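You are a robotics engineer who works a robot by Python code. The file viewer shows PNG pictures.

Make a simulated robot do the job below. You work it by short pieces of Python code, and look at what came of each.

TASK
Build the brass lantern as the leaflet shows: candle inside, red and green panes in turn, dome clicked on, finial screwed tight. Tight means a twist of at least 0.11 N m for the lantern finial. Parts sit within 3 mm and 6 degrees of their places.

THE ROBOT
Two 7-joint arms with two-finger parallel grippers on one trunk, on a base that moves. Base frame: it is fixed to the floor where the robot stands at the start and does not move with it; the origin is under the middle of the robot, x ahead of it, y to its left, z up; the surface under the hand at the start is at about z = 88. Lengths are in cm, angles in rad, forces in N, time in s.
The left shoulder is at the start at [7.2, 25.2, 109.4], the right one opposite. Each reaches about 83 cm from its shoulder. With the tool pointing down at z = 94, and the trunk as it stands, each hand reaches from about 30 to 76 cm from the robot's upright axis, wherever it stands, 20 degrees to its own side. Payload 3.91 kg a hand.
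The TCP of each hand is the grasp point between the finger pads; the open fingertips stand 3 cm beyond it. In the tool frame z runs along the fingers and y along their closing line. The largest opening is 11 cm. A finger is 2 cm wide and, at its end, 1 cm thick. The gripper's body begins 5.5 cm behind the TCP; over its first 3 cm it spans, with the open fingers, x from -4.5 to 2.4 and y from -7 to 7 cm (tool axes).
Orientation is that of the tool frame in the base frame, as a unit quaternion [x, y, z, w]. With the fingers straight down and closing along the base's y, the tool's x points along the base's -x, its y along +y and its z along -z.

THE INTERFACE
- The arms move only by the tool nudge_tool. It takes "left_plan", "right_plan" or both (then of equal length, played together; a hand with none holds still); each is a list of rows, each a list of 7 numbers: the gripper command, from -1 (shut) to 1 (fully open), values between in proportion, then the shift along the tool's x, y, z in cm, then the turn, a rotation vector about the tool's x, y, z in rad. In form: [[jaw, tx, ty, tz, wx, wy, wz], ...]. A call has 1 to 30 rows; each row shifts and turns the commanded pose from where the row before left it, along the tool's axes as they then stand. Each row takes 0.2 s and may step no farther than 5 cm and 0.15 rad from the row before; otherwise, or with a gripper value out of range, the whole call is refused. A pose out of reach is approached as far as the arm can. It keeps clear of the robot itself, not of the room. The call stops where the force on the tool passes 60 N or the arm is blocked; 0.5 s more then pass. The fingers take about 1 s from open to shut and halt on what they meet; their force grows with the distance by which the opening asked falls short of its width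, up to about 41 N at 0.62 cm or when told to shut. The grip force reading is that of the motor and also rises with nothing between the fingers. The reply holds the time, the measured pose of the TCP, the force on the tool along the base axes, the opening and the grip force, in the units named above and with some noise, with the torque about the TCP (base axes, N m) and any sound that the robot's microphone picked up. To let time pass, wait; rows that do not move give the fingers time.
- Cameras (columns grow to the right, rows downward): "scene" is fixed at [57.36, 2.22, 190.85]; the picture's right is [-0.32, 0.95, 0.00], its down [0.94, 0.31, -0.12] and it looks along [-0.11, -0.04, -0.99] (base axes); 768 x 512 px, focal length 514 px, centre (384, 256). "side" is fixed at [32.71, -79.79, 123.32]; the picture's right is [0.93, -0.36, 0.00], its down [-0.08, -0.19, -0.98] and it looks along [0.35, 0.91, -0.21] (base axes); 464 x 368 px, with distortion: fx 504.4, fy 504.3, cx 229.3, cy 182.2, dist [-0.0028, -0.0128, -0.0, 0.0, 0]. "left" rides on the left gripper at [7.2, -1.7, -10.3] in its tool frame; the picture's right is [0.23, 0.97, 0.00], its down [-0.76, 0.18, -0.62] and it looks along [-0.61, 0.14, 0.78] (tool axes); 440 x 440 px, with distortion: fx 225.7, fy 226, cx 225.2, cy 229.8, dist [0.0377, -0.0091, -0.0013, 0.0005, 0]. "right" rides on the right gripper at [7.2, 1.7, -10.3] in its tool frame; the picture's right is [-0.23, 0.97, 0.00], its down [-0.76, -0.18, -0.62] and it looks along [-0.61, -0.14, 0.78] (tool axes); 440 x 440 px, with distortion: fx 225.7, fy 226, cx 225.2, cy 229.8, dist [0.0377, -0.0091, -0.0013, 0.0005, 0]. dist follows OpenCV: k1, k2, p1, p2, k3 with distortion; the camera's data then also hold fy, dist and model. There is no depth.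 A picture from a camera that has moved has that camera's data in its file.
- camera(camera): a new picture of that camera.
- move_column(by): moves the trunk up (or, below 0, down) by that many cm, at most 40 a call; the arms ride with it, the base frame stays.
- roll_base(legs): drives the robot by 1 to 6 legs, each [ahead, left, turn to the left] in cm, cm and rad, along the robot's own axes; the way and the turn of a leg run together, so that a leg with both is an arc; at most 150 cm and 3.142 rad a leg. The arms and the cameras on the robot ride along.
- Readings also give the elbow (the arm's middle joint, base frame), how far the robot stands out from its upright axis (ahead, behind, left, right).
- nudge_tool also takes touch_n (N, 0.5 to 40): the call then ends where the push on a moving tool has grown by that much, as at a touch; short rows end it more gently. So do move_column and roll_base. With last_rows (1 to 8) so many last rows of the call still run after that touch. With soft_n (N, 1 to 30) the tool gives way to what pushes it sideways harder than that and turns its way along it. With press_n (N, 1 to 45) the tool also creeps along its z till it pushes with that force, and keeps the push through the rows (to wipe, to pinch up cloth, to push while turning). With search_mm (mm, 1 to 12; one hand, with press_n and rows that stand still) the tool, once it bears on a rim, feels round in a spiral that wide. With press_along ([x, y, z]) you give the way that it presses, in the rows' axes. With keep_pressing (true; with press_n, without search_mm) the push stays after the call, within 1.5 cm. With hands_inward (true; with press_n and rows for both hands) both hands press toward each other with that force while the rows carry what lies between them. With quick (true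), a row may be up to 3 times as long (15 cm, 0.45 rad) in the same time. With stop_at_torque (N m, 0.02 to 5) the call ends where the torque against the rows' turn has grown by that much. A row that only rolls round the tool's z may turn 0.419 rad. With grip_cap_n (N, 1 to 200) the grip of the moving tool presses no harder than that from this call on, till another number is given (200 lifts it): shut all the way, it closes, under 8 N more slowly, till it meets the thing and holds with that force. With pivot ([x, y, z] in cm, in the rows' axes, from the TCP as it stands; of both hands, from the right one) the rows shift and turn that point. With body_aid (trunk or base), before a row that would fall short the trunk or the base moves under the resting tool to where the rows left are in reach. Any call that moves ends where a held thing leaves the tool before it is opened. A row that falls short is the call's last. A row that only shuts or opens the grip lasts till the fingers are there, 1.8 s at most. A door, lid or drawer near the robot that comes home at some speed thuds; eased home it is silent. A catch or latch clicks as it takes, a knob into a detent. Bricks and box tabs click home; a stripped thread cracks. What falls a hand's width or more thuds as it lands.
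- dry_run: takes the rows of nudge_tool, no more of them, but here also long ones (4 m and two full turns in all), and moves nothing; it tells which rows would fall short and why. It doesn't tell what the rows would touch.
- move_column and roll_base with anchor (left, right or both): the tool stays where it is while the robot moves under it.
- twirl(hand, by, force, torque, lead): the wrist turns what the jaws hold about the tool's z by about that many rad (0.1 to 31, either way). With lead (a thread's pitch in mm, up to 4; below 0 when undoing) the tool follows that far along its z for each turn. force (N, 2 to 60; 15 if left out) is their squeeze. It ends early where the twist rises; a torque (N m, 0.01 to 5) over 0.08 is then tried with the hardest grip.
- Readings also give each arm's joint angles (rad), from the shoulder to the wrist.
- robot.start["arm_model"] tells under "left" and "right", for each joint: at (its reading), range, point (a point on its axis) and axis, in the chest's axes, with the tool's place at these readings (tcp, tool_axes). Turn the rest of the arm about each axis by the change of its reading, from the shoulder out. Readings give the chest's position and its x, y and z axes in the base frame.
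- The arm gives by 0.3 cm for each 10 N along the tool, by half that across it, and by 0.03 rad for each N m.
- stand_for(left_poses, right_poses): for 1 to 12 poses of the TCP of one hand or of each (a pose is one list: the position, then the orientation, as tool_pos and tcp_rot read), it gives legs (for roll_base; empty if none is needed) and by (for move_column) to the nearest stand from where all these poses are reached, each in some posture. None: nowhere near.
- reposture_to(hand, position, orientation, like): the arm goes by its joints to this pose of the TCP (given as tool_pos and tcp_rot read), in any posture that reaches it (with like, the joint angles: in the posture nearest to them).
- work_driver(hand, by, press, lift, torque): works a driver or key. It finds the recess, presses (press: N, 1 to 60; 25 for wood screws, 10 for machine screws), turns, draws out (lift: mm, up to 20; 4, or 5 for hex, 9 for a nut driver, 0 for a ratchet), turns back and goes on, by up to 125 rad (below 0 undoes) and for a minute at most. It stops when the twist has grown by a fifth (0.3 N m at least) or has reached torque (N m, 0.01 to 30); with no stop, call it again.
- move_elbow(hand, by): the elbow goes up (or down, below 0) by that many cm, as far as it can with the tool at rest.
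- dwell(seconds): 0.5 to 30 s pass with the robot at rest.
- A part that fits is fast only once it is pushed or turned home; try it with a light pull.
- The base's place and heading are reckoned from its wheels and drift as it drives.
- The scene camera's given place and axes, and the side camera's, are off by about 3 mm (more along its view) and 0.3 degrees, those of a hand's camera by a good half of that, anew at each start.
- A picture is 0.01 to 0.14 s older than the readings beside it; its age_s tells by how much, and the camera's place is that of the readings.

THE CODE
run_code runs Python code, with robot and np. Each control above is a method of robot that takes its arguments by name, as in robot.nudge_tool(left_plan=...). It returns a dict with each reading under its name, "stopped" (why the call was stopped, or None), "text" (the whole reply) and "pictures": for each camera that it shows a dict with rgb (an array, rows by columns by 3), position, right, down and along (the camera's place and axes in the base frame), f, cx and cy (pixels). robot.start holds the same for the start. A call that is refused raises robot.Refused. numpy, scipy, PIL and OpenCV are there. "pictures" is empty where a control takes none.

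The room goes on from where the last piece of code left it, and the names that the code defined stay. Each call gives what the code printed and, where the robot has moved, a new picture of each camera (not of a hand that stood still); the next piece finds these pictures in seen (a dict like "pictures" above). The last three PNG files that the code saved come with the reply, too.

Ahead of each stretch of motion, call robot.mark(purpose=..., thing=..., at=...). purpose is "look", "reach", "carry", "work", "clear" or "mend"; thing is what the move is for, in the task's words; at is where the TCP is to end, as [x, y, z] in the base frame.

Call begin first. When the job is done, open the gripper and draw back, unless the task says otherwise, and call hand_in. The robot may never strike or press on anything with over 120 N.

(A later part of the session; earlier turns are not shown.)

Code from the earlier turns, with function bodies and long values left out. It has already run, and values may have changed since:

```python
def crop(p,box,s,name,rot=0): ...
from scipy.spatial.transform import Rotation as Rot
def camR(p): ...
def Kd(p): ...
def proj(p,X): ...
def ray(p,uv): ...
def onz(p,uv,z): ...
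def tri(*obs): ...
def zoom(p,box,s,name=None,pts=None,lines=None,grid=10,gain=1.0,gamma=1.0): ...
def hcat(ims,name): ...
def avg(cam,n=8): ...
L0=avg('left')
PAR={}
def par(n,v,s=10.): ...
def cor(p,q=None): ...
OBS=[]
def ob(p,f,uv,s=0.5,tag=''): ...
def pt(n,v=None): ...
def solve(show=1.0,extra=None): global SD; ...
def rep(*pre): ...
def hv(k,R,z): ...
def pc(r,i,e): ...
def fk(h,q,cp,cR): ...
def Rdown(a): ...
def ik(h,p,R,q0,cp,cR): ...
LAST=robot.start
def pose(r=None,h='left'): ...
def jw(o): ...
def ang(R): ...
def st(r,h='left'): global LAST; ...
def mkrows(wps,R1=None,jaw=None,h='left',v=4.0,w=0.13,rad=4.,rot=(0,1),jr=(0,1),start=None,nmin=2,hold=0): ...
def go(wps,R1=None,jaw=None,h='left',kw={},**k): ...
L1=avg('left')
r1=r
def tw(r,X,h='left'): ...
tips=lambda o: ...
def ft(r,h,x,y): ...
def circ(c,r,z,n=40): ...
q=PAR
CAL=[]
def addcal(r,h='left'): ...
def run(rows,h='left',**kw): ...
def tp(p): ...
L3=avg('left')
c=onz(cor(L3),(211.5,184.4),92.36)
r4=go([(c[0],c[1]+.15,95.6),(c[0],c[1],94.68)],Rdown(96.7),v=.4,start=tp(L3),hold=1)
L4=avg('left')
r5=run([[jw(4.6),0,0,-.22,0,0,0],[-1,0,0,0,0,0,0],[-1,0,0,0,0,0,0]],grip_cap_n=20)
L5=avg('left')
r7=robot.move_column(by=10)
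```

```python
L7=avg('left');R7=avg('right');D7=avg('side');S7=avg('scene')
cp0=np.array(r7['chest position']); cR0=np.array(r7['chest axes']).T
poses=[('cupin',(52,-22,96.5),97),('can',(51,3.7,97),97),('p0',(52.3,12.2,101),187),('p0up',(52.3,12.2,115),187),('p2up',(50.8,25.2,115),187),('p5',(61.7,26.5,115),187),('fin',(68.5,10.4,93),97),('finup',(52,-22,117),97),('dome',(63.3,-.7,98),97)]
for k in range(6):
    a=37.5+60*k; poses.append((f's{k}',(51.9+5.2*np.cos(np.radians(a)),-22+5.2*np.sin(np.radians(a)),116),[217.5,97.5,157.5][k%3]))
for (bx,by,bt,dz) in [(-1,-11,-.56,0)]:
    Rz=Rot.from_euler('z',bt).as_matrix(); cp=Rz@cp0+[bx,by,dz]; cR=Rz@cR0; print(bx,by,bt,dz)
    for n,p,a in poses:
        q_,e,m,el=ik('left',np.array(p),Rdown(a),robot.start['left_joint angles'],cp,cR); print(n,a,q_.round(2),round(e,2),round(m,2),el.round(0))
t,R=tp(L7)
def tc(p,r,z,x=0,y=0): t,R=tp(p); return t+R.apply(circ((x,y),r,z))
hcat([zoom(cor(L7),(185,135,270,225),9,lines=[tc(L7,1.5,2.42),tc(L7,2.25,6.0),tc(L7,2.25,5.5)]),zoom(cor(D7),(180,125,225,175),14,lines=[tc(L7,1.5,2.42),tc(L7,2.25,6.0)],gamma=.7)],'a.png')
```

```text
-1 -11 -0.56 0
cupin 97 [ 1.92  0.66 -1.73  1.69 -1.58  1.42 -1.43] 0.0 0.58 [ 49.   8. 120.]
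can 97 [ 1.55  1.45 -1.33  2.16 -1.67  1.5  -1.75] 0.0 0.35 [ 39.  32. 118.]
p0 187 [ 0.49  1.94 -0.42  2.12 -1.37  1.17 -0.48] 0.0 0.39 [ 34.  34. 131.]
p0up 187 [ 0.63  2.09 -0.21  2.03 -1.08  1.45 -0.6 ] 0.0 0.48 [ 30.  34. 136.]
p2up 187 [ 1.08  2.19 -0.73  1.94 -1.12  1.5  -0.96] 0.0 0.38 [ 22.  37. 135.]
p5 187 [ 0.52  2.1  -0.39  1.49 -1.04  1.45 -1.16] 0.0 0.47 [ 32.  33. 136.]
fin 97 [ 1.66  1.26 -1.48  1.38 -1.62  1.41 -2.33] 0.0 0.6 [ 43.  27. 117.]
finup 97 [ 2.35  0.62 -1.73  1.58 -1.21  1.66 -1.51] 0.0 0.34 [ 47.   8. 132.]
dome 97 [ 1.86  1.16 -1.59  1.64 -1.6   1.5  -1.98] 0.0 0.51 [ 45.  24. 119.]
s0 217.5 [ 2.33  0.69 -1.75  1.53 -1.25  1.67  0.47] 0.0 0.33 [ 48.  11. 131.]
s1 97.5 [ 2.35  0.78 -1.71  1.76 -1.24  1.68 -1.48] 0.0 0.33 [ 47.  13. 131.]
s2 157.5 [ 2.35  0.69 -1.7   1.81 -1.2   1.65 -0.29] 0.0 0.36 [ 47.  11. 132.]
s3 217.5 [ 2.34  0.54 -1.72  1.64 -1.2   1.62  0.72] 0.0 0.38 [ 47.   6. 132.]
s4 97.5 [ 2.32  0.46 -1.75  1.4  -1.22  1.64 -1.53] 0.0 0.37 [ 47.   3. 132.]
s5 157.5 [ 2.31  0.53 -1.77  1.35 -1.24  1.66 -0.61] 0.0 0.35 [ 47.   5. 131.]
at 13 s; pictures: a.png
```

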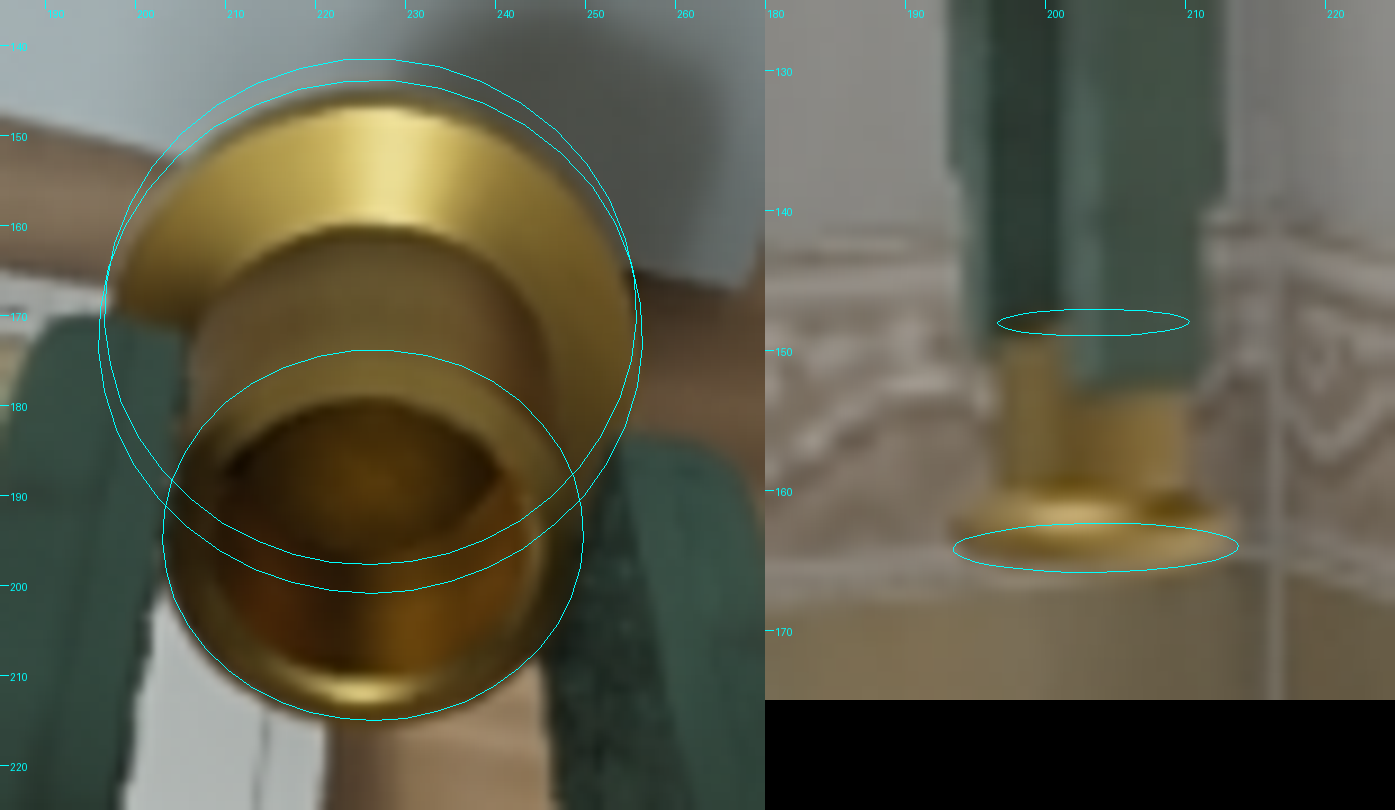

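```python
r8=robot.roll_base(legs=[[10,-15.5,0]]); st(r8); print(r8['text'])
L8=avg('left');R8=avg('right');D8=avg('side');S8=avg('scene')
def allpts(): return [hv(k,'bRb','bzb')(PAR) for k in range(6)]+[hv(k,'bRp','bzp')(PAR) for k in range(6)]+[pt(n)(PAR) for n in ('can','stud','fin')]+[pc(r,i,e)(PAR) for r in (0,1) for i in range(3) for e in (-1,1)]+[(PAR[f'm{i}x'],PAR[f'm{i}y'],PAR['zmat']) for i in range(4)]
zoom(cor(R8),(150,40,440,260),5,'a.png',pts=allpts())
zoom(cor(L8),(0,0,440,200),3.2,'b.png',pts=allpts(),grid=20)
```

```text
t 15.0 stop None p [ 76.72   8.67 110.24] a 96.77 lean [ 0.13 -0.22] F [0.0, 0.9, -0.7] T [0.02, 0.0, 0.01] open 2.95 grip 18.9 q [2.042, 0.271, -1.524, 0.593, -1.566, 1.721, -2.697]
t: 15.0
left_tool_pos: [76.72, 8.67, 110.24]
left_tcp_rot: [-0.059, 0.998, -0.002, 0.001]
left_contact_force: [0.0, 0.9, -0.7]
left_wrist_torque: [0.02, 0.0, 0.01]
left_opening: 2.95
left_grip_force: 18.9
left_joint angles: [2.042, 0.271, -1.524, 0.593, -1.566, 1.721, -2.697]
left_elbow: [46.59, 15.6, 124.34]
right_tool_pos: [51.46, -28.0, 126.26]
right_tcp_rot: [0.0, 1.0, 0.0, 0.001]
right_contact_force: [0.9, -0.4, -0.5]
right_wrist_torque: [-0.02, -0.02, 0.0]
right_opening: 11.0
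right_grip_force: 0.0
right_joint angles: [2.246, 0.492, -1.223, 1.71, -1.173, 2.009, -1.78]
right_elbow: [43.03, -53.85, 131.08]
trunk travel left (down, up): [-45.7, 5.7]
robot x, y, heading: [10.09, -15.71, -0.004]
stands out: [71.4, 28.0, 37.5, 45.8]
chest position: [12.56, -15.61, 120.74]
chest axes: [[0.943, 0.0, -0.3327], [0.0001, 1.0, 0.0004], [0.3327, -0.0004, 0.943]]
at 15 s; pictures: scene, right, left, side, a.png, b.png
```

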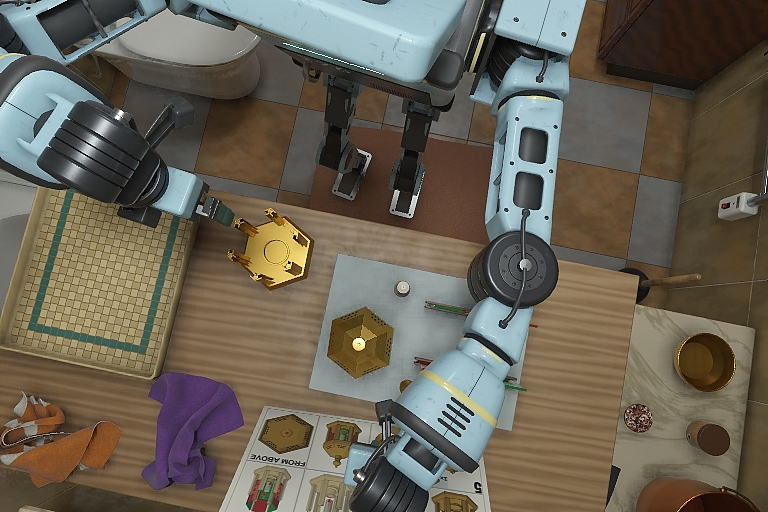

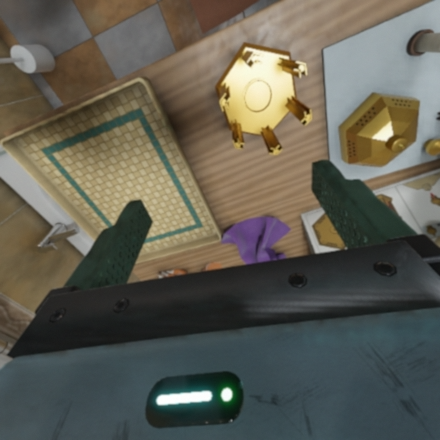

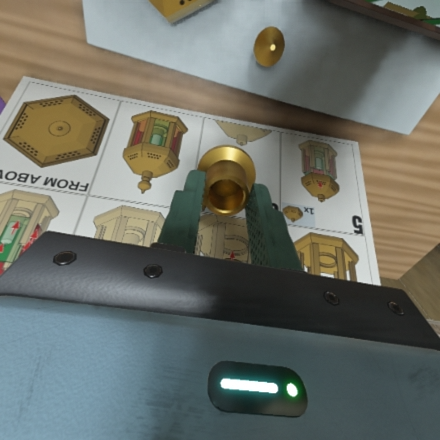

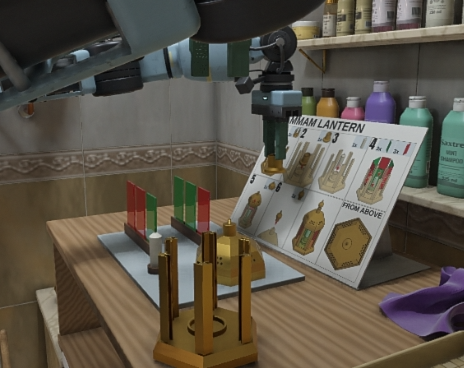

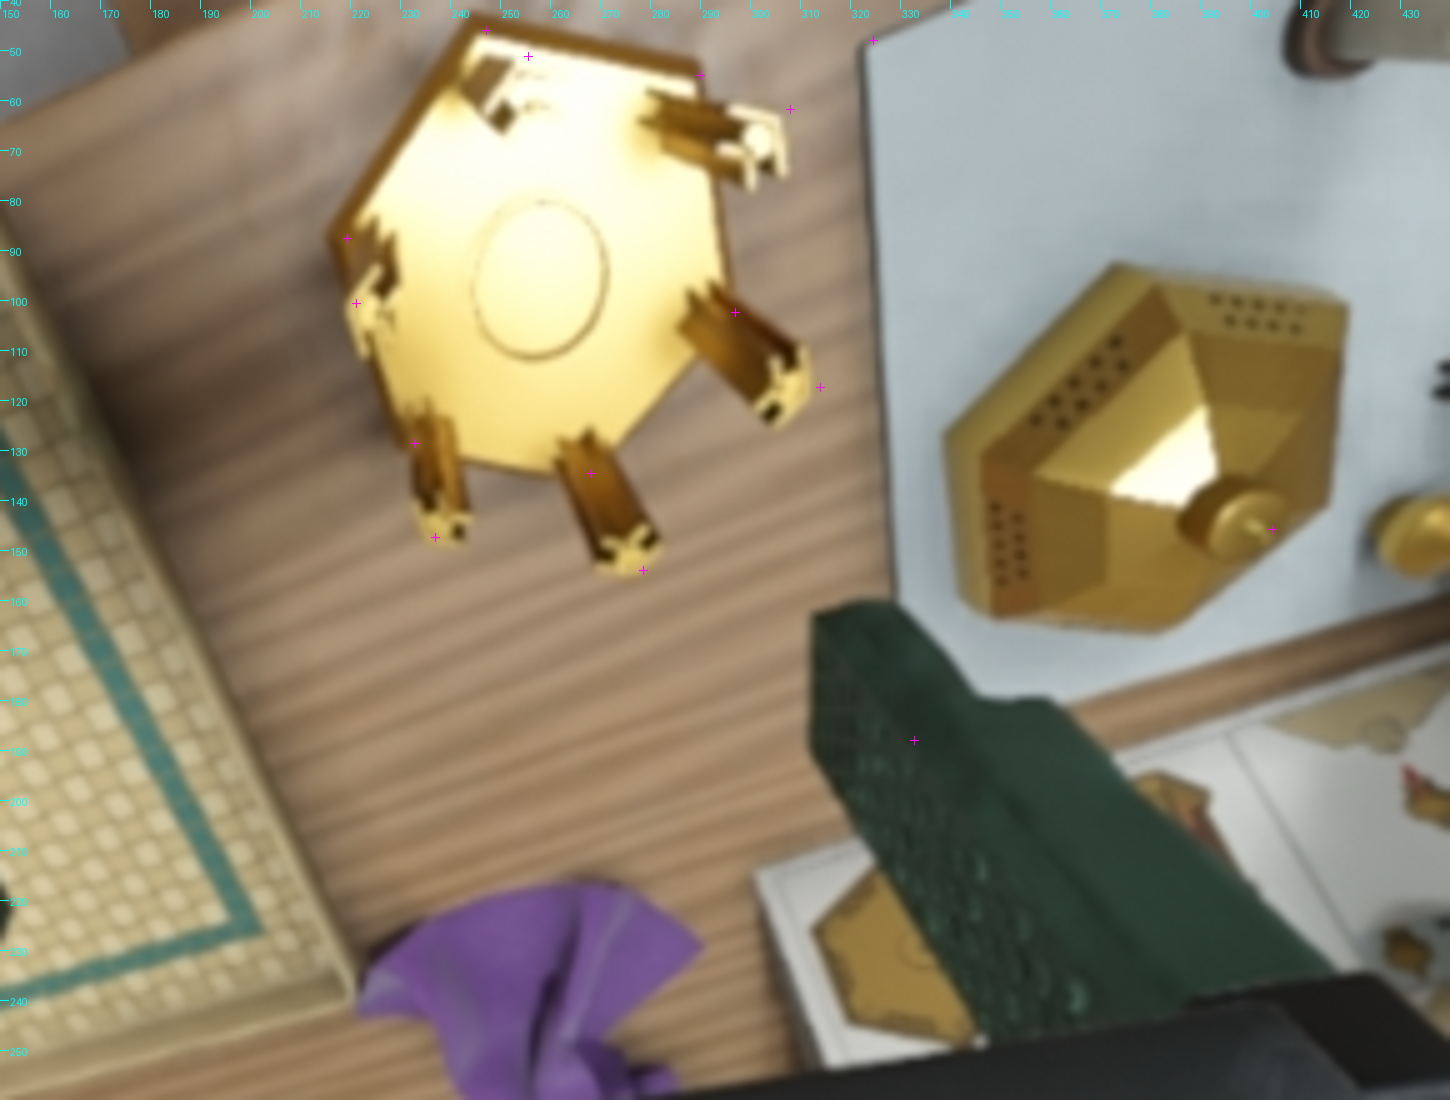

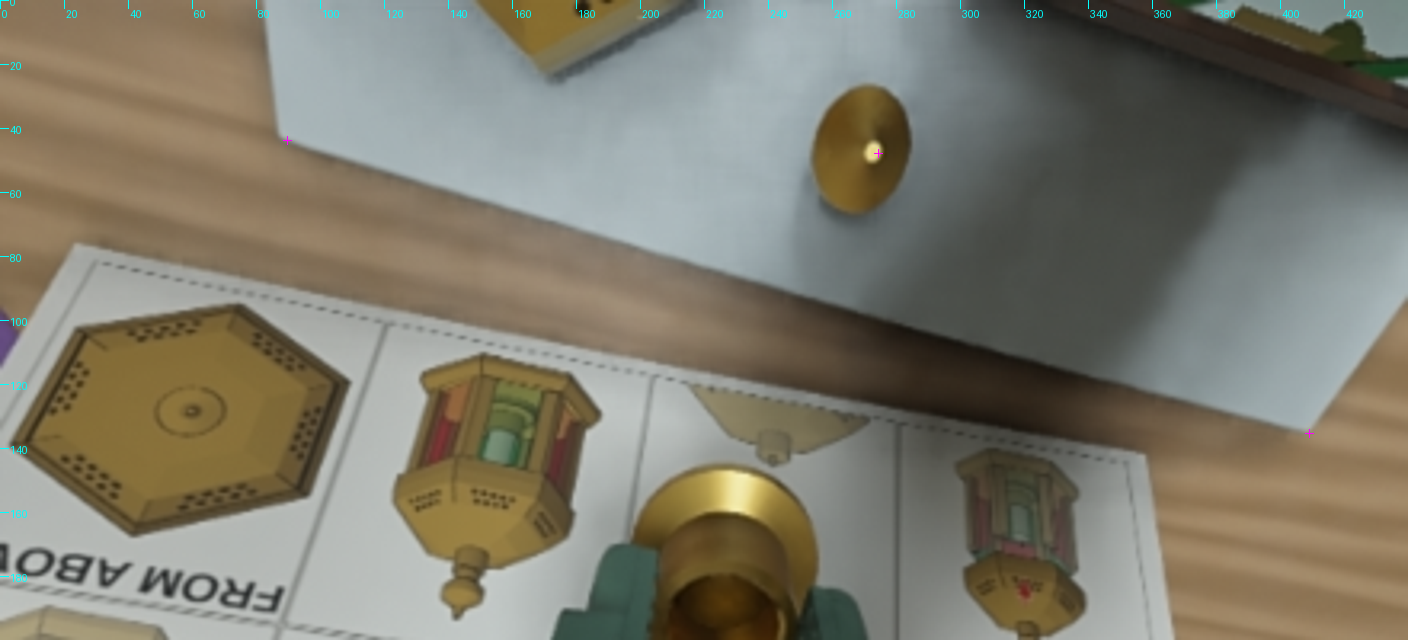

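```python
par('dx',0,.5);par('dy',0,.5);par('dth',0,.01)
C0=np.array([52,-22,0.])
def Dr(q): c,s=np.cos(q['dth']),np.sin(q['dth']); return np.array([[c,-s,0],[s,c,0],[0,0,1]])
def true_(X,q=None): q=q or PAR; return (np.array(X,float)-C0)@Dr(q).T+C0+[q['dx'],q['dy'],0]
def reck(X,q=None): q=q or PAR; return (np.array(X,float)-C0-[q['dx'],q['dy'],0])@Dr(q)+C0
def cor(p,q=None):
    q=q or PAR; c=p['cam']
    if '_R' not in p: p['_R']=camR(p)
    R=p['_R']; o=dict(p); o.pop('_R'); pos=p['position']
    if p.get('mv') and c in('left','right'): pos=true_(pos,q); R=R@Dr(q).T
    o['position']=pos+R.T@np.array([q[f'{c}t{i}'] for i in range(3)])
    o['right'],o['down'],o['along']=Rot.from_rotvec([q[f'{c}r{i}'] for i in range(3)]).as_matrix()@R
    if c!='scene': o['cx']=p['cx']+q['pp']; o['cy']=p['cy']+q['pp']
    return o
_avg=avg
def avg(cam,n=8): p=_avg(cam,n); p['mv']=True; return p
L8['mv']=R8['mv']=True
mc=lambda i:(lambda q:np.array([q[f'm{i}x'],q[f'm{i}y'],q['zmat']]))
ob(L8,mc(2),(87.2,43.1),.7,'m2');ob(L8,mc(3),(408.5,135.3),.7,'m3');ob(L8,pt('fin'),(272.8,47.3),.6,'fin')
ob(R8,mc(0),(322.6,48.8),.7,'m0');ob(R8,hv(3,'bRb','bzb'),(245.6,46.6),.7);ob(R8,hv(2,'bRp','bzp'),(306.4,63),.7);ob(R8,hv(1,'bRp','bzp'),(312.2,118.6),.7);ob(R8,hv(0,'bRp','bzp'),(277,155),.7);ob(R8,pt('stud'),(402.6,146.6),.7)
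solve(1.2); rep('d','b','left')
tgt=reck([PAR['bx'],PAR['by'],110.3]); print(tgt)
lr=mkrows([tgt+[0,0,1.5],tgt],Rdown(97.5),start=tp(L8),v=3.2,rad=2)
rr=mkrows([(58,-49,126)],Rdown(80),h='right',v=3.2)
rr=rr+[[1,0,0,0,0,0,0]]*(len(lr)-len(rr)); print(len(lr),len(rr))
d=robot.dry_run(left_plan=lr,right_plan=rr)['text']; print(d)
if d.startswith('every'):
    r9=robot.nudge_tool(left_plan=lr,right_plan=rr); st(r9); st(r9,'right'); print(r9['right_elbow'],r9['chest position'])
    L9=avg('left'); D9=avg('side'); print(tp(L9)[0],ang(tp(L9)[1]))
    zoom(cor(L9),(110,60,340,270),6,'a.png',pts=allpts())
```

```text
cost 30.96453555272125 285
leftt0=-0.100(0.042)  leftr0=0.002(0.002)  leftt1=0.054(0.055)  leftr1=-0.004(0.002)  leftt2=0.047(0.127)  leftr2=0.002(0.002)  bx=51.885(0.081)  by=-22.024(0.067)  bth=0.131(0.003)  bzt=88.198(0.152)  bzm=89.176(0.151)  bzb=90.439(0.147)  bzp=101.800(0.128)  bRb=6.987(0.033)  bRo=7.644(0.034)  bRp=6.547(0.027)  dx=-0.044(0.061)  dy=0.235(0.055)  dth=-0.001(0.002)
[ 51.93  -22.259 110.3  ]
16 16
every row is in reach
t 18.6 stop None p [ 51.92 -22.22 110.21] a 97.34 lean [0.23 0.01] F [0.8, -0.3, -0.9] T [0.04, -0.01, 0.0] open 2.95 grip 19.8 q [2.049, 0.044, -1.457, 1.55, -1.436, 1.691, -1.491]
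  > left joints allow a turn about the tool's z of: [1.396, -4.887]
  > right joints allow a turn about the tool's z of: [5.411, -0.698]
t 18.6 stop None p [ 57.97 -48.97 126.04] a 80.36 lean [-0.22  0.13] F [0.1, -0.6, -0.4] T [-0.01, 0.0, 0.01] open 11.0 grip 0.0 q [2.559, 0.867, -1.768, 1.503, -1.168, 1.901, -2.311]
  > left joints allow a turn about the tool's z of: [1.396, -4.887]
  > right joints allow a turn about the tool's z of: [5.411, -0.698]
[33.83, -64.19, 134.2] [12.53, -15.59, 120.76]
[ 51.848 -22.251 110.281] (np.float64(97.36981240022504), array([ 0.248, -0.094]))
at 19 s; pictures: scene, right, left, side, a.png
```

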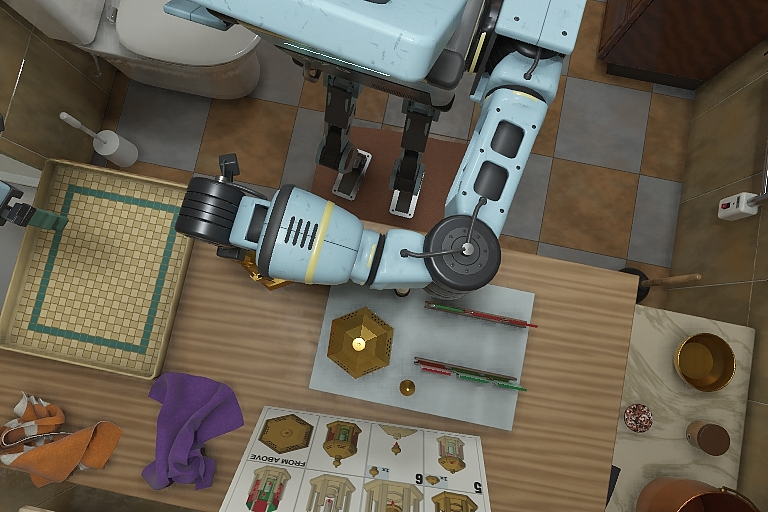

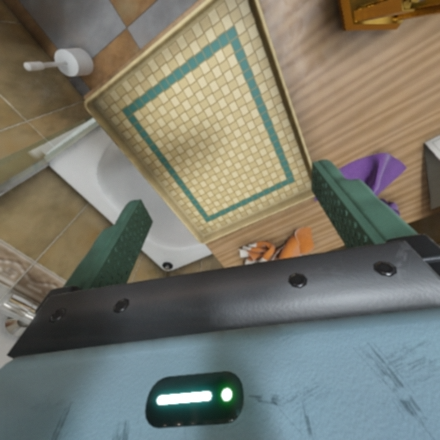

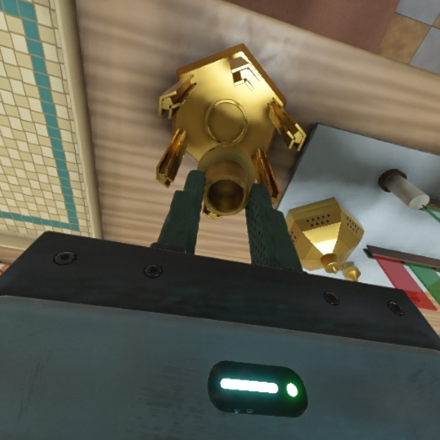

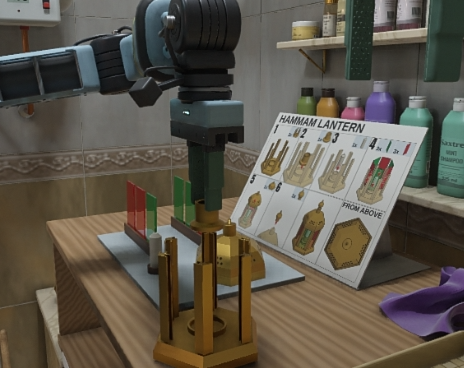

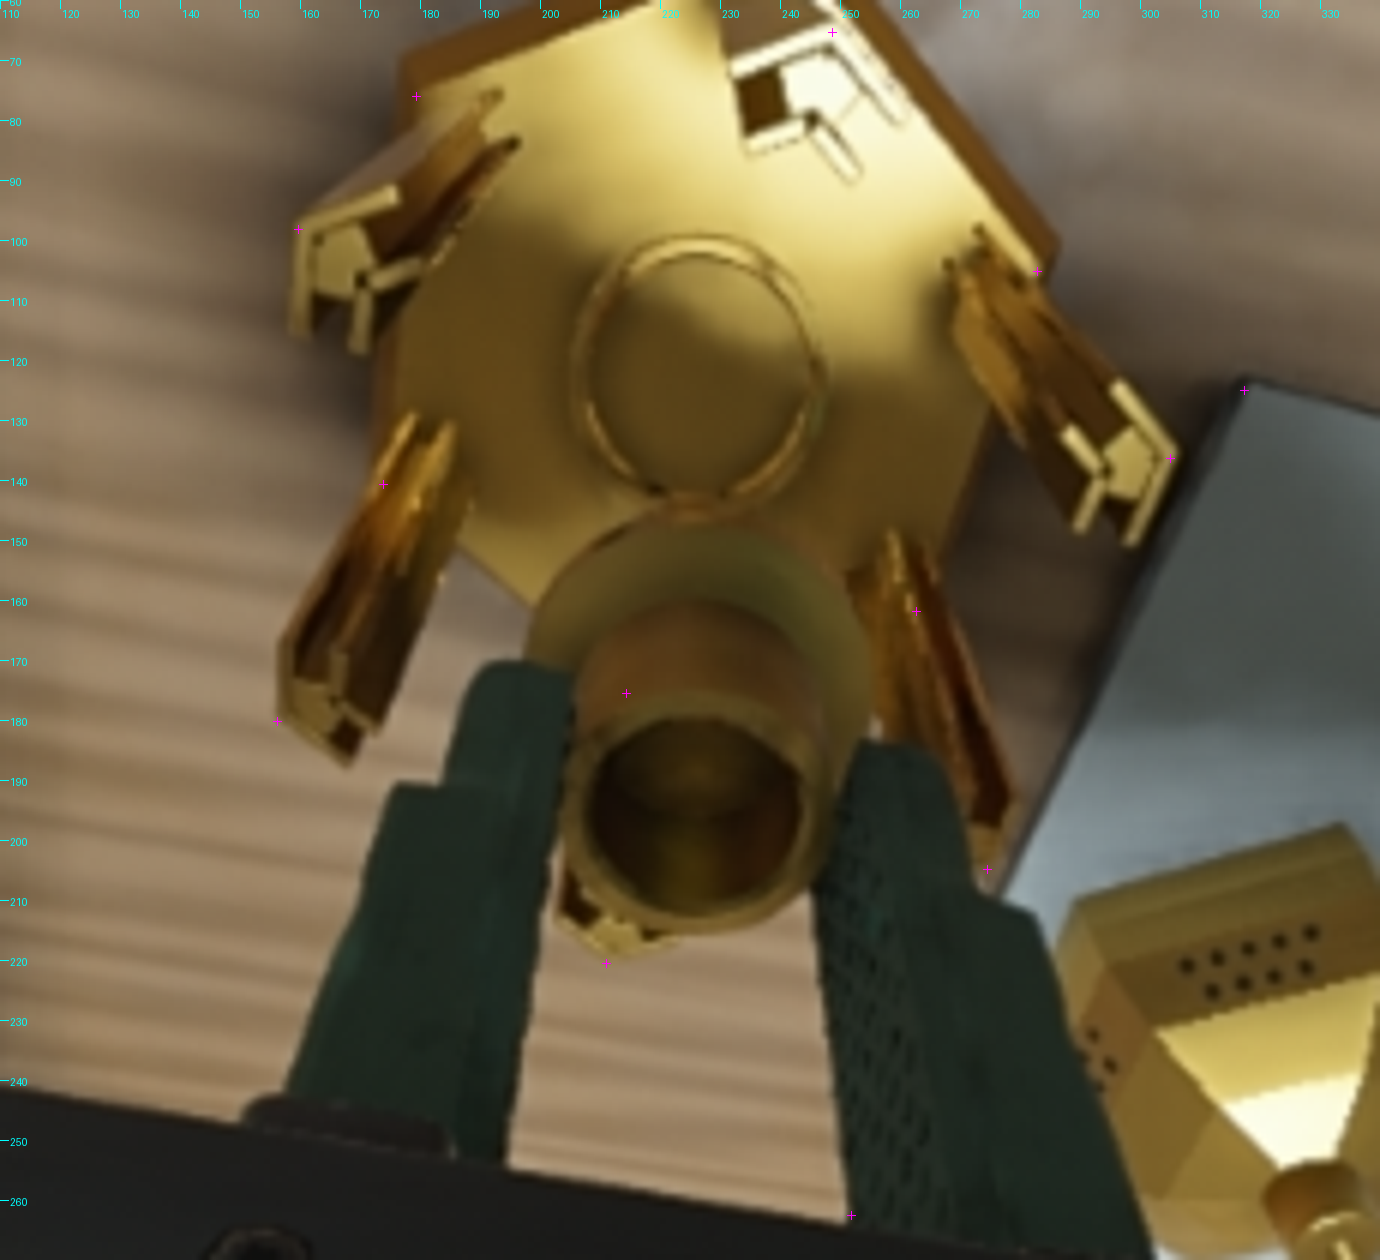

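```python
par('bRa',6.3);par('bRi',5.6)
for k,uv in {3:(248.3,68.0),4:(163,99.7),2:(302.7,136.5)}.items(): ob(L9,hv(k,'bRa','bzp'),uv,.4,'odot')
for k,uv in {3:(245.2,79.8),4:(170.3,106.5),2:(294.3,138.5),5:(165.8,176.5)}.items(): ob(L9,hv(k,'bRi','bzp'),uv,.4,'idot')
ob(L9,lambda q:np.array([q['bx'],q['by'],q['bzb']+.55]),(226.5,122.3),.5,'ring'); ob(L9,mc(0),(317.8,124.4),.6,'m0')
solve(1.2); rep('d','b','left')
q=PAR;B=np.array([q['bx'],q['by'],0])
def faceco(X,k):
    a=q['bth']+np.pi/6+k*np.pi/3; d=X-B; return np.array([d[0]*np.cos(a)+d[1]*np.sin(a),-d[0]*np.sin(a)+d[1]*np.cos(a)])
for uv in [(733,82),(778,64),(790,121),(745,137),(728,63),(749,155)]: print(faceco(onz(cor(L9),(110+uv[0]/6,60+uv[1]/6),q['bzp']),3))
print('pane thickness',np.linalg.norm(onz(cor(L1),(100.7,67.2),q['rz'])-onz(cor(L1),(101.6,75.8),q['rz'])))
hcat([zoom(cor(L9),(195,55,270,155),10,lines=[circ(B,2.35,q['bzb']+.55),circ(B,2.65,q['bzb']+.55)]),zoom(cor(D9),(170,160,250,260),9,lines=[true_(tc(L9,1.5,2.42)),true_(tc(L9,2.25,6.0))],gamma=.7)],'a.png')
```

```text
left ring [226.5 122.3] [-0.381  1.991]
cost 39.29547141974415 305
leftt0=-0.092(0.039)  leftr0=0.002(0.002)  leftt1=0.049(0.053)  leftr1=-0.003(0.002)  leftt2=0.075(0.124)  leftr2=0.002(0.001)  bx=51.871(0.077)  by=-22.054(0.047)  bth=0.131(0.002)  bzt=88.127(0.138)  bzm=89.108(0.138)  bzb=90.355(0.133)  bzp=101.760(0.116)  bRb=6.992(0.032)  bRo=7.658(0.033)  bRp=6.553(0.026)  dx=0.018(0.046)  dy=0.203(0.046)  dth=0.001(0.002)  bRa=6.303(0.032)  bRi=5.654(0.029)
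[ 5.489 -2.04 ]
[ 5.5   -2.566]
[ 4.953 -2.569]
[ 4.956 -2.036]
[ 5.67  -2.032]
[ 4.776 -2.035]
pane thickness 0.351352946961674
at 19 s; pictures: a.png
```

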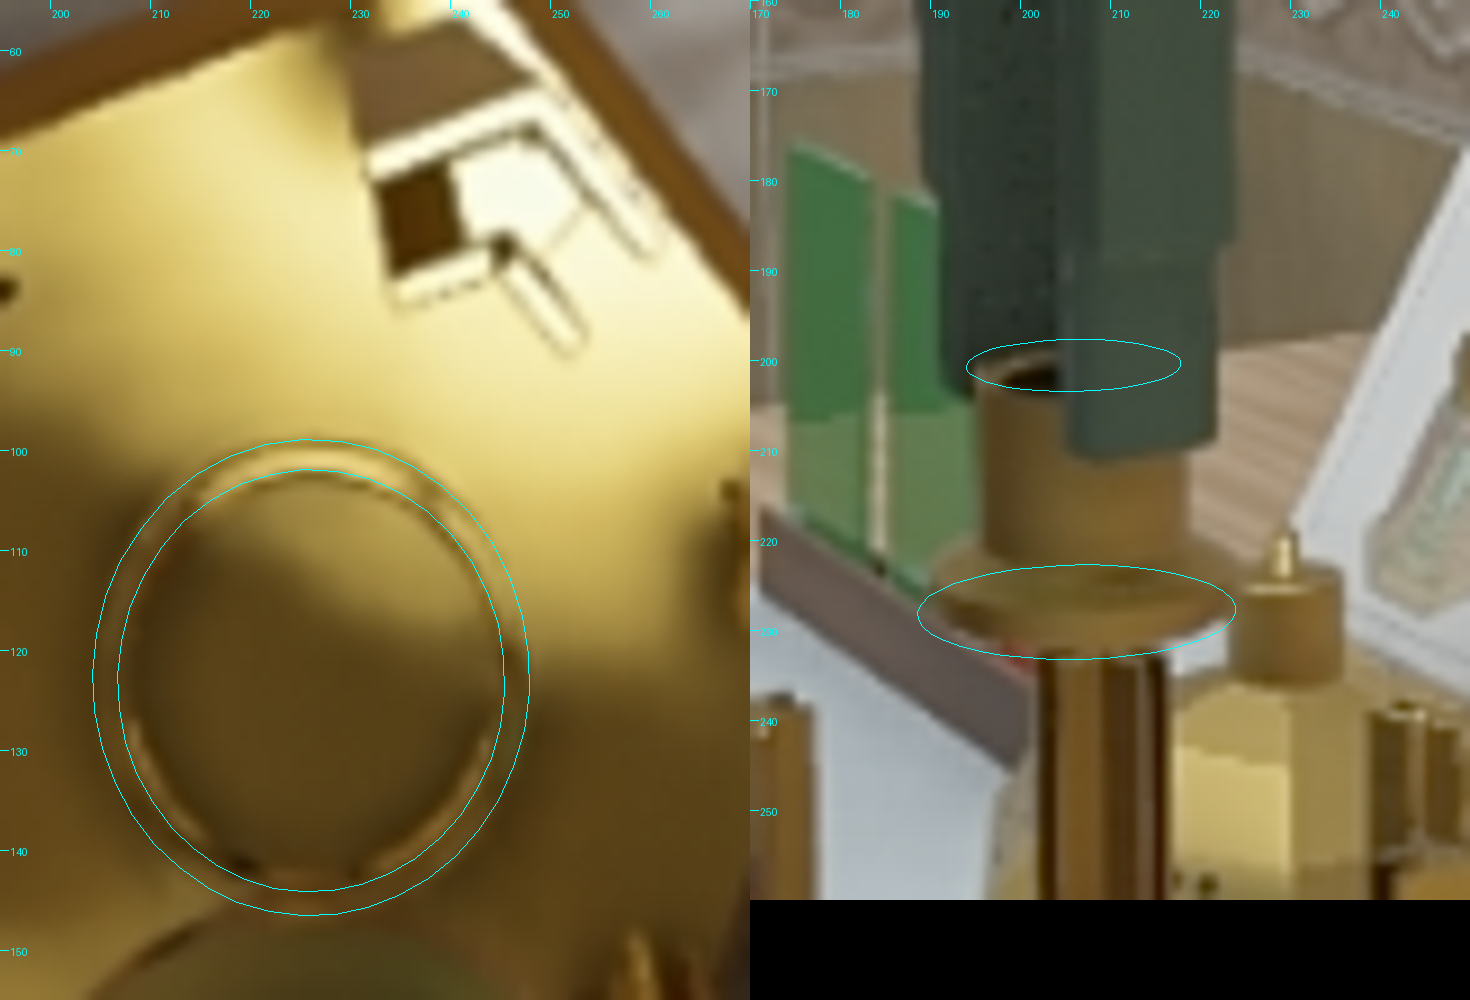

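```python
OBS[:]=[o for o in OBS if o[4] not in('ring','cupb')]; solve(1.2); rep('d','bx','by','bz')
q=PAR;B=np.array([q['bx'],q['by'],0]);BR=reck(B);print(BR)
def now():
    return tp(robot.camera(camera='left')['pictures']['left'])
def show(p): t,R=tp(p); a=ang(R); print('tcp',t,'a %.2f'%a[0],a[1],'chest',LAST['chest position'])
r10=go([BR+[0,0,97.7]],Rdown(97.5),v=1.4,start=now(),hold=2)
L10=avg('left');D10=avg('side');show(L10)
hcat([zoom(cor(L10),(180,115,275,215),9,lines=[circ(B,2.25,q['bzb']+.55),circ(B,2.55,q['bzb']+.55)]),zoom(cor(D10),(150,190,260,350),6,gamma=.7)],'a.png')
```

```text
cost 30.852938689453204 299
bx=51.866(0.077)  by=-22.056(0.047)  bzt=88.116(0.138)  bzm=89.097(0.138)  bzb=90.359(0.133)  bzp=101.734(0.117)  dx=0.006(0.046)  dy=0.195(0.046)  dth=-0.000(0.002)
[ 51.86  -22.251   0.   ]
t 21.2 stop None p [ 51.88 -22.22  97.72] a 97.34 lean [-0.34 -0.14] F [0.6, 0.9, -1.1] T [-0.01, 0.01, 0.0] open 2.95 grip 19.4 q [1.857, 0.052, -1.614, 1.576, -1.618, 1.522, -1.485]
  > left joints allow a turn about the tool's z of: [1.396, -4.538]
tcp [ 51.736 -22.273  97.595] a 97.36 [-0.325 -0.192] chest [12.52, -15.59, 120.76]
at 21 s; pictures: scene, left, side, a.png
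```

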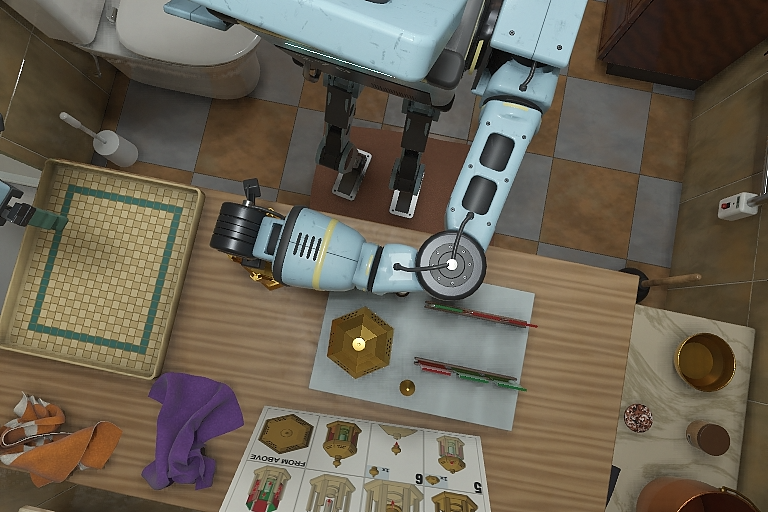

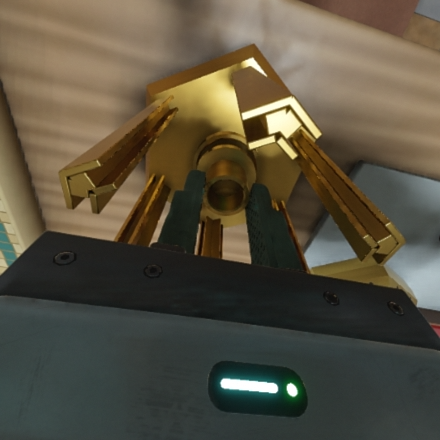

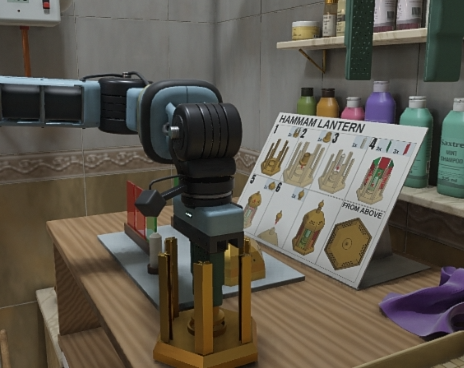

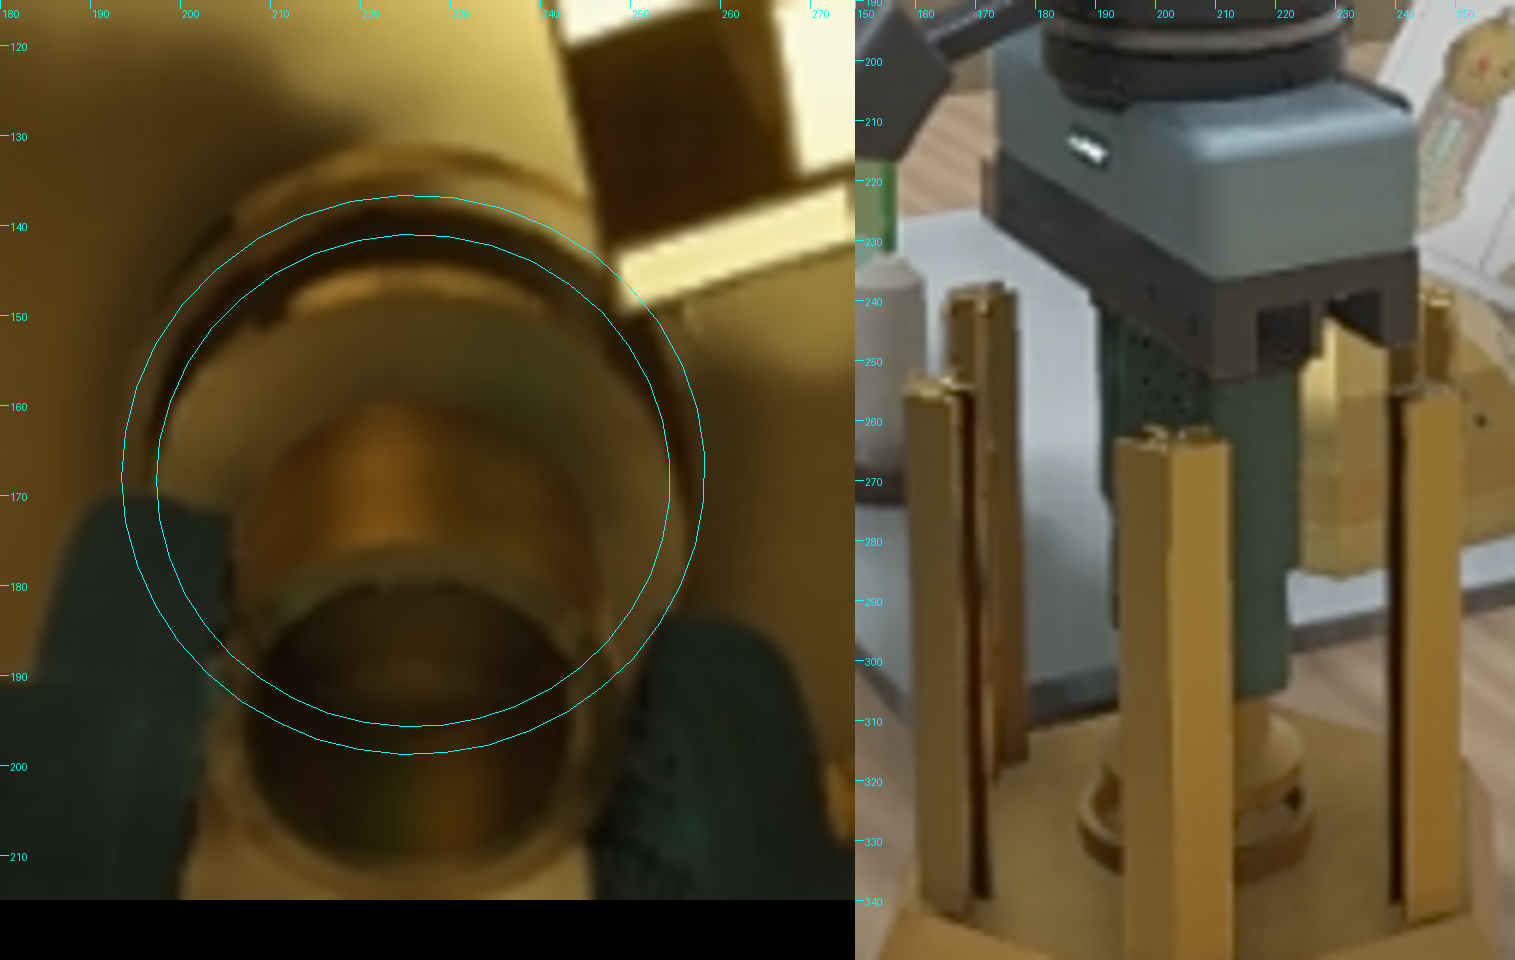

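```python
def postlines(q=None,z=None):
    q=q or PAR; L=[]; z=q['bzp'] if z is None else z
    for k in range(6):
        a=q['bth']+np.pi/6+k*np.pi/3; n=np.array([np.cos(a),np.sin(a),0]); t=np.array([-n[1],n[0],0]); c=np.array([q['bx'],q['by'],z])
        for s in(-1,1):
            L.append([c+n*u+t*v*s for u,v in [(5.67,3.27),(5.67,2.04),(5.48,2.04),(5.48,2.57),(4.94,2.57),(4.94,2.04),(4.76,2.04),(4.76,2.75)]])
    return L
hcat([zoom(cor(L10),(50,150,130,220),9,lines=postlines()),zoom(cor(L10),(345,215,415,275),9,lines=postlines())],'a.png')
zoom(cor(L10),(230,85,330,170),11,'b.png',lines=postlines())
zoom(cor(L10),(135,35,305,135),8,'c.png',pts=allpts()+[hv(k,'bRo','bzm')(PAR) for k in range(6)])
```

```text
at 21 s; pictures: a.png, b.png, c.png
```

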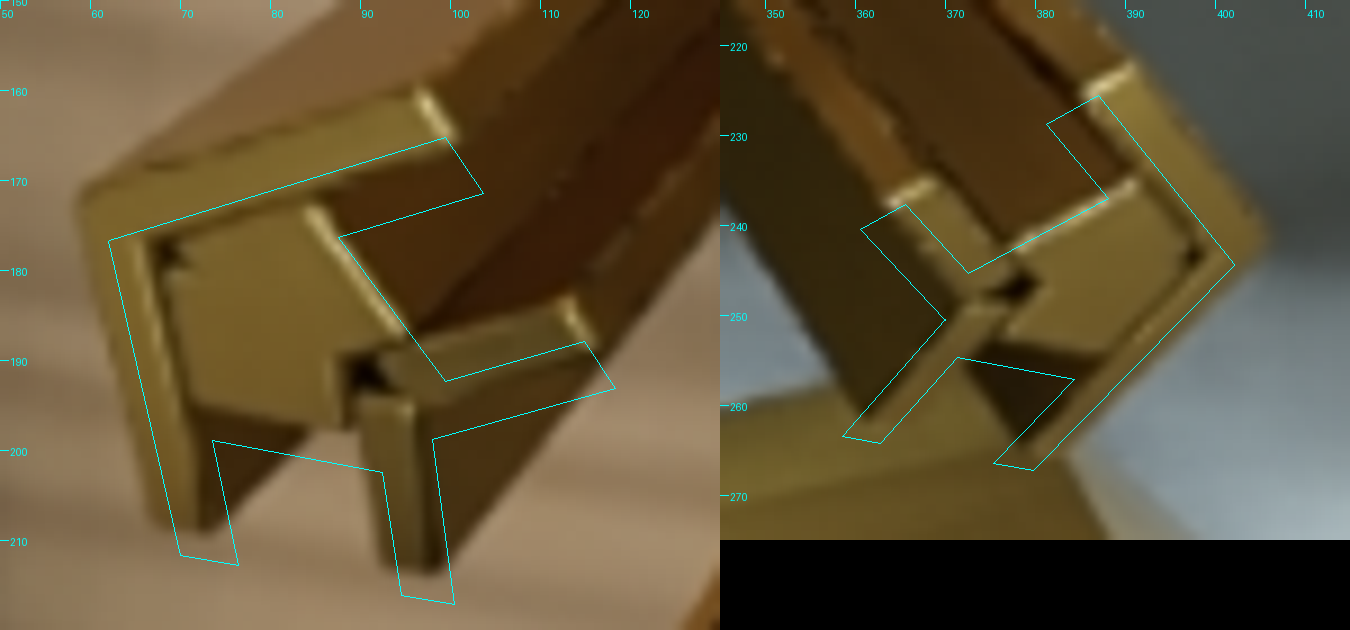

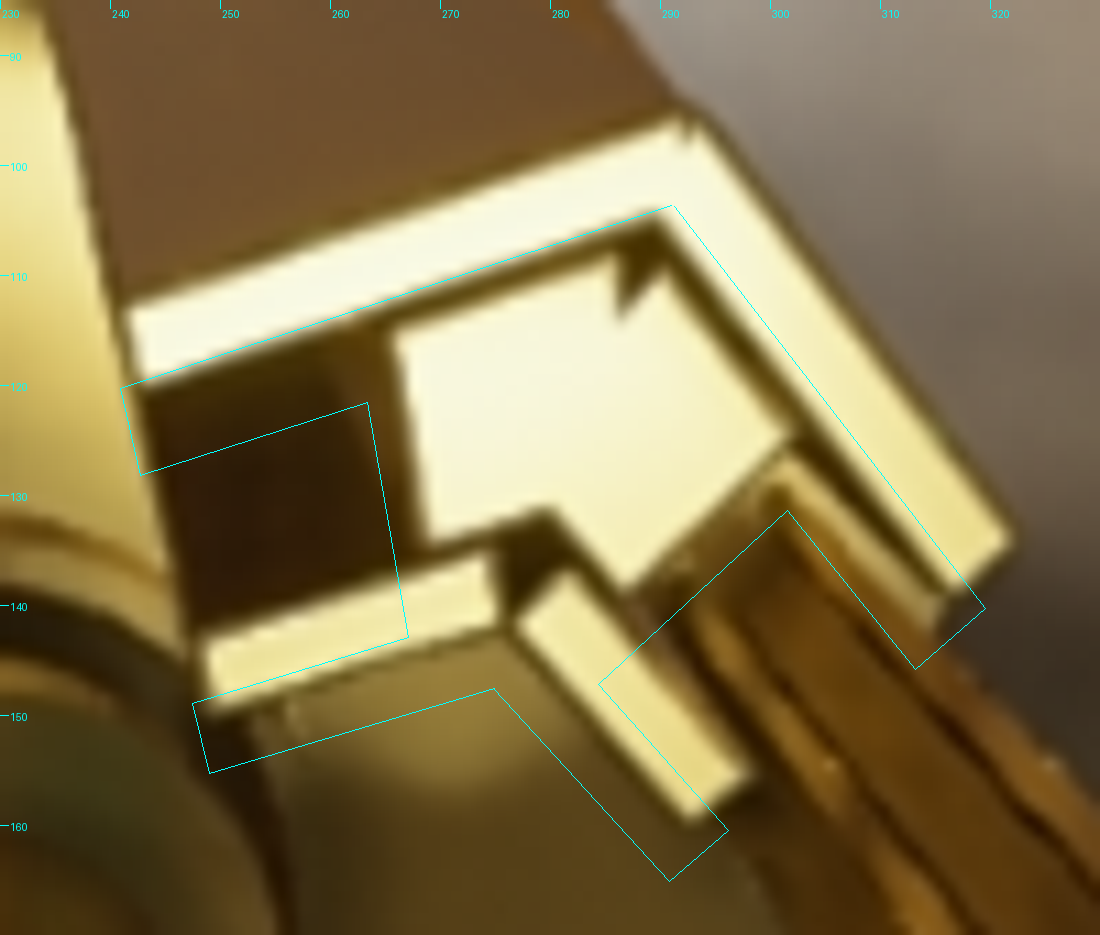

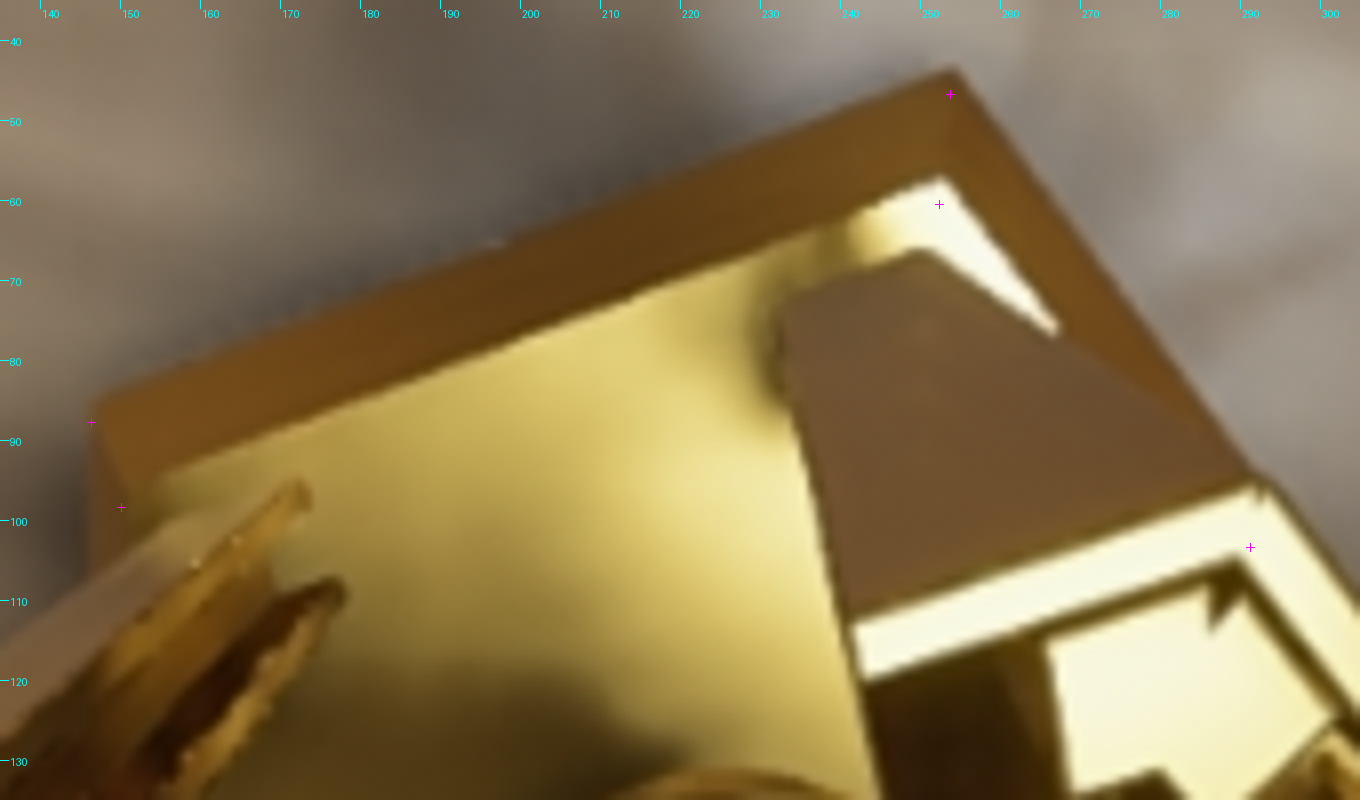

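```python
_cor=cor
def cor(p,q=None):
    q=q or PAR; o=_cor(p,q); n=p.get('id')
    if n: o['position']=o['position']+[q[f'n{n}{i}'] for i in 'xyz']
    return o
def nuis(p,n,s=.06):
    p['id']=n
    for i in 'xyz': par(f'n{n}{i}',0,s)
for n in 'L0 L1 L8 L9 L10 R0 R8'.split(): nuis(globals()[n],n)
for k,uv in {3:(292.8,94.2),4:(57.9,171.3),2:(406.2,241.2)}.items(): ob(L10,hv(k,'bRp','bzp'),uv,.8,'pv')
for k,uv in {3:(278.8,136.5),4:(90.5,191.5),2:(378,246.7)}.items(): ob(L10,hv(k,'bRi','bzp'),uv,1.,'idot')
ob(L10,hv(3,'bRb','bzb'),(252.8,56.8),.5);ob(L10,hv(3,'bRo','bzm'),(254.2,43),.5);ob(L10,hv(4,'bRo','bzm'),(146,85.3),.6)
solve(1.2); rep('d','b','left','n')
for p,r_ in [(L0,robot.start),(L1,r1),(L8,r8),(L9,r9),(L10,r10)]: print(p['id'],pose(r_)[0]-tp(p)[0])
print(np.array([c[0] for c in CAL]))
def tpt(p): # true tool pose for a picture
    t,R=tp(p); n=p.get('id'); t=true_(t)+([PAR[f'n{n}{i}'] for i in 'xyz'] if n else 0); return t,Rot.from_matrix(Dr(PAR))*R
t,R=tpt(L10); q=PAR;B=np.array([q['bx'],q['by'],0]); print('cup bottom - ring',t+R.apply([0,0,6])-B)
```

```text
cost 32.10428142533981 338
leftt0=-0.086(0.051)  leftr0=0.000(0.002)  leftt1=0.080(0.059)  leftr1=-0.003(0.002)  leftt2=0.139(0.124)  leftr2=0.001(0.001)  bx=51.862(0.081)  by=-22.079(0.056)  bth=0.131(0.002)  bzt=88.118(0.145)  bzm=89.100(0.143)  bzb=90.362(0.139)  bzp=101.746(0.118)  bRb=6.999(0.026)  bRo=7.658(0.026)  bRp=6.558(0.022)  dx=0.027(0.068)  dy=0.196(0.069)  dth=0.000(0.002)  bRa=6.289(0.027)  bRi=5.641(0.021)  nL0x=-0.007(0.045)  nL0y=0.043(0.046)  nL0z=0.013(0.048)  nL1x=0.001(0.045)  nL1y=-0.034(0.045)  nL1z=-0.002(0.047)  nL8x=-0.027(0.053)  nL8y=-0.028(0.053)  nL8z=-0.015(0.056)  nL9x=-0.024(0.046)  nL9y=-0.010(0.040)  nL9z=-0.006(0.051)  nL10x=0.108(0.050)  nL10y=0.024(0.041)  nL10z=0.010(0.047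)  nR0x=0.013(0.052)  nR0y=-0.013(0.050)  nR0z=-0.006(0.056)  nR8x=-0.030(0.055)  nR8y=0.016(0.053)  nR8z=-0.008(0.058)
L0 [-0.047  0.022  0.032]
L1 [-0.022 -0.088 -0.04 ]
L8 [-0.036 -0.006  0.039]
L9 [ 0.052  0.023 -0.089]
L10 [0.144 0.053 0.125]
[[  7.203  -1.736 -10.21 ]
 [  7.278  -1.629 -10.255]
 [  7.193  -1.825 -10.46 ]
 [  7.258  -1.776 -10.26 ]
 [  7.172  -1.817 -10.28 ]
 [  7.104  -1.62  -10.16 ]
 [  7.374  -1.757 -10.132]]
cup bottom - ring [-0.025  0.006 91.605]
at 21 s; pictures: none, as the robot has not moved
```

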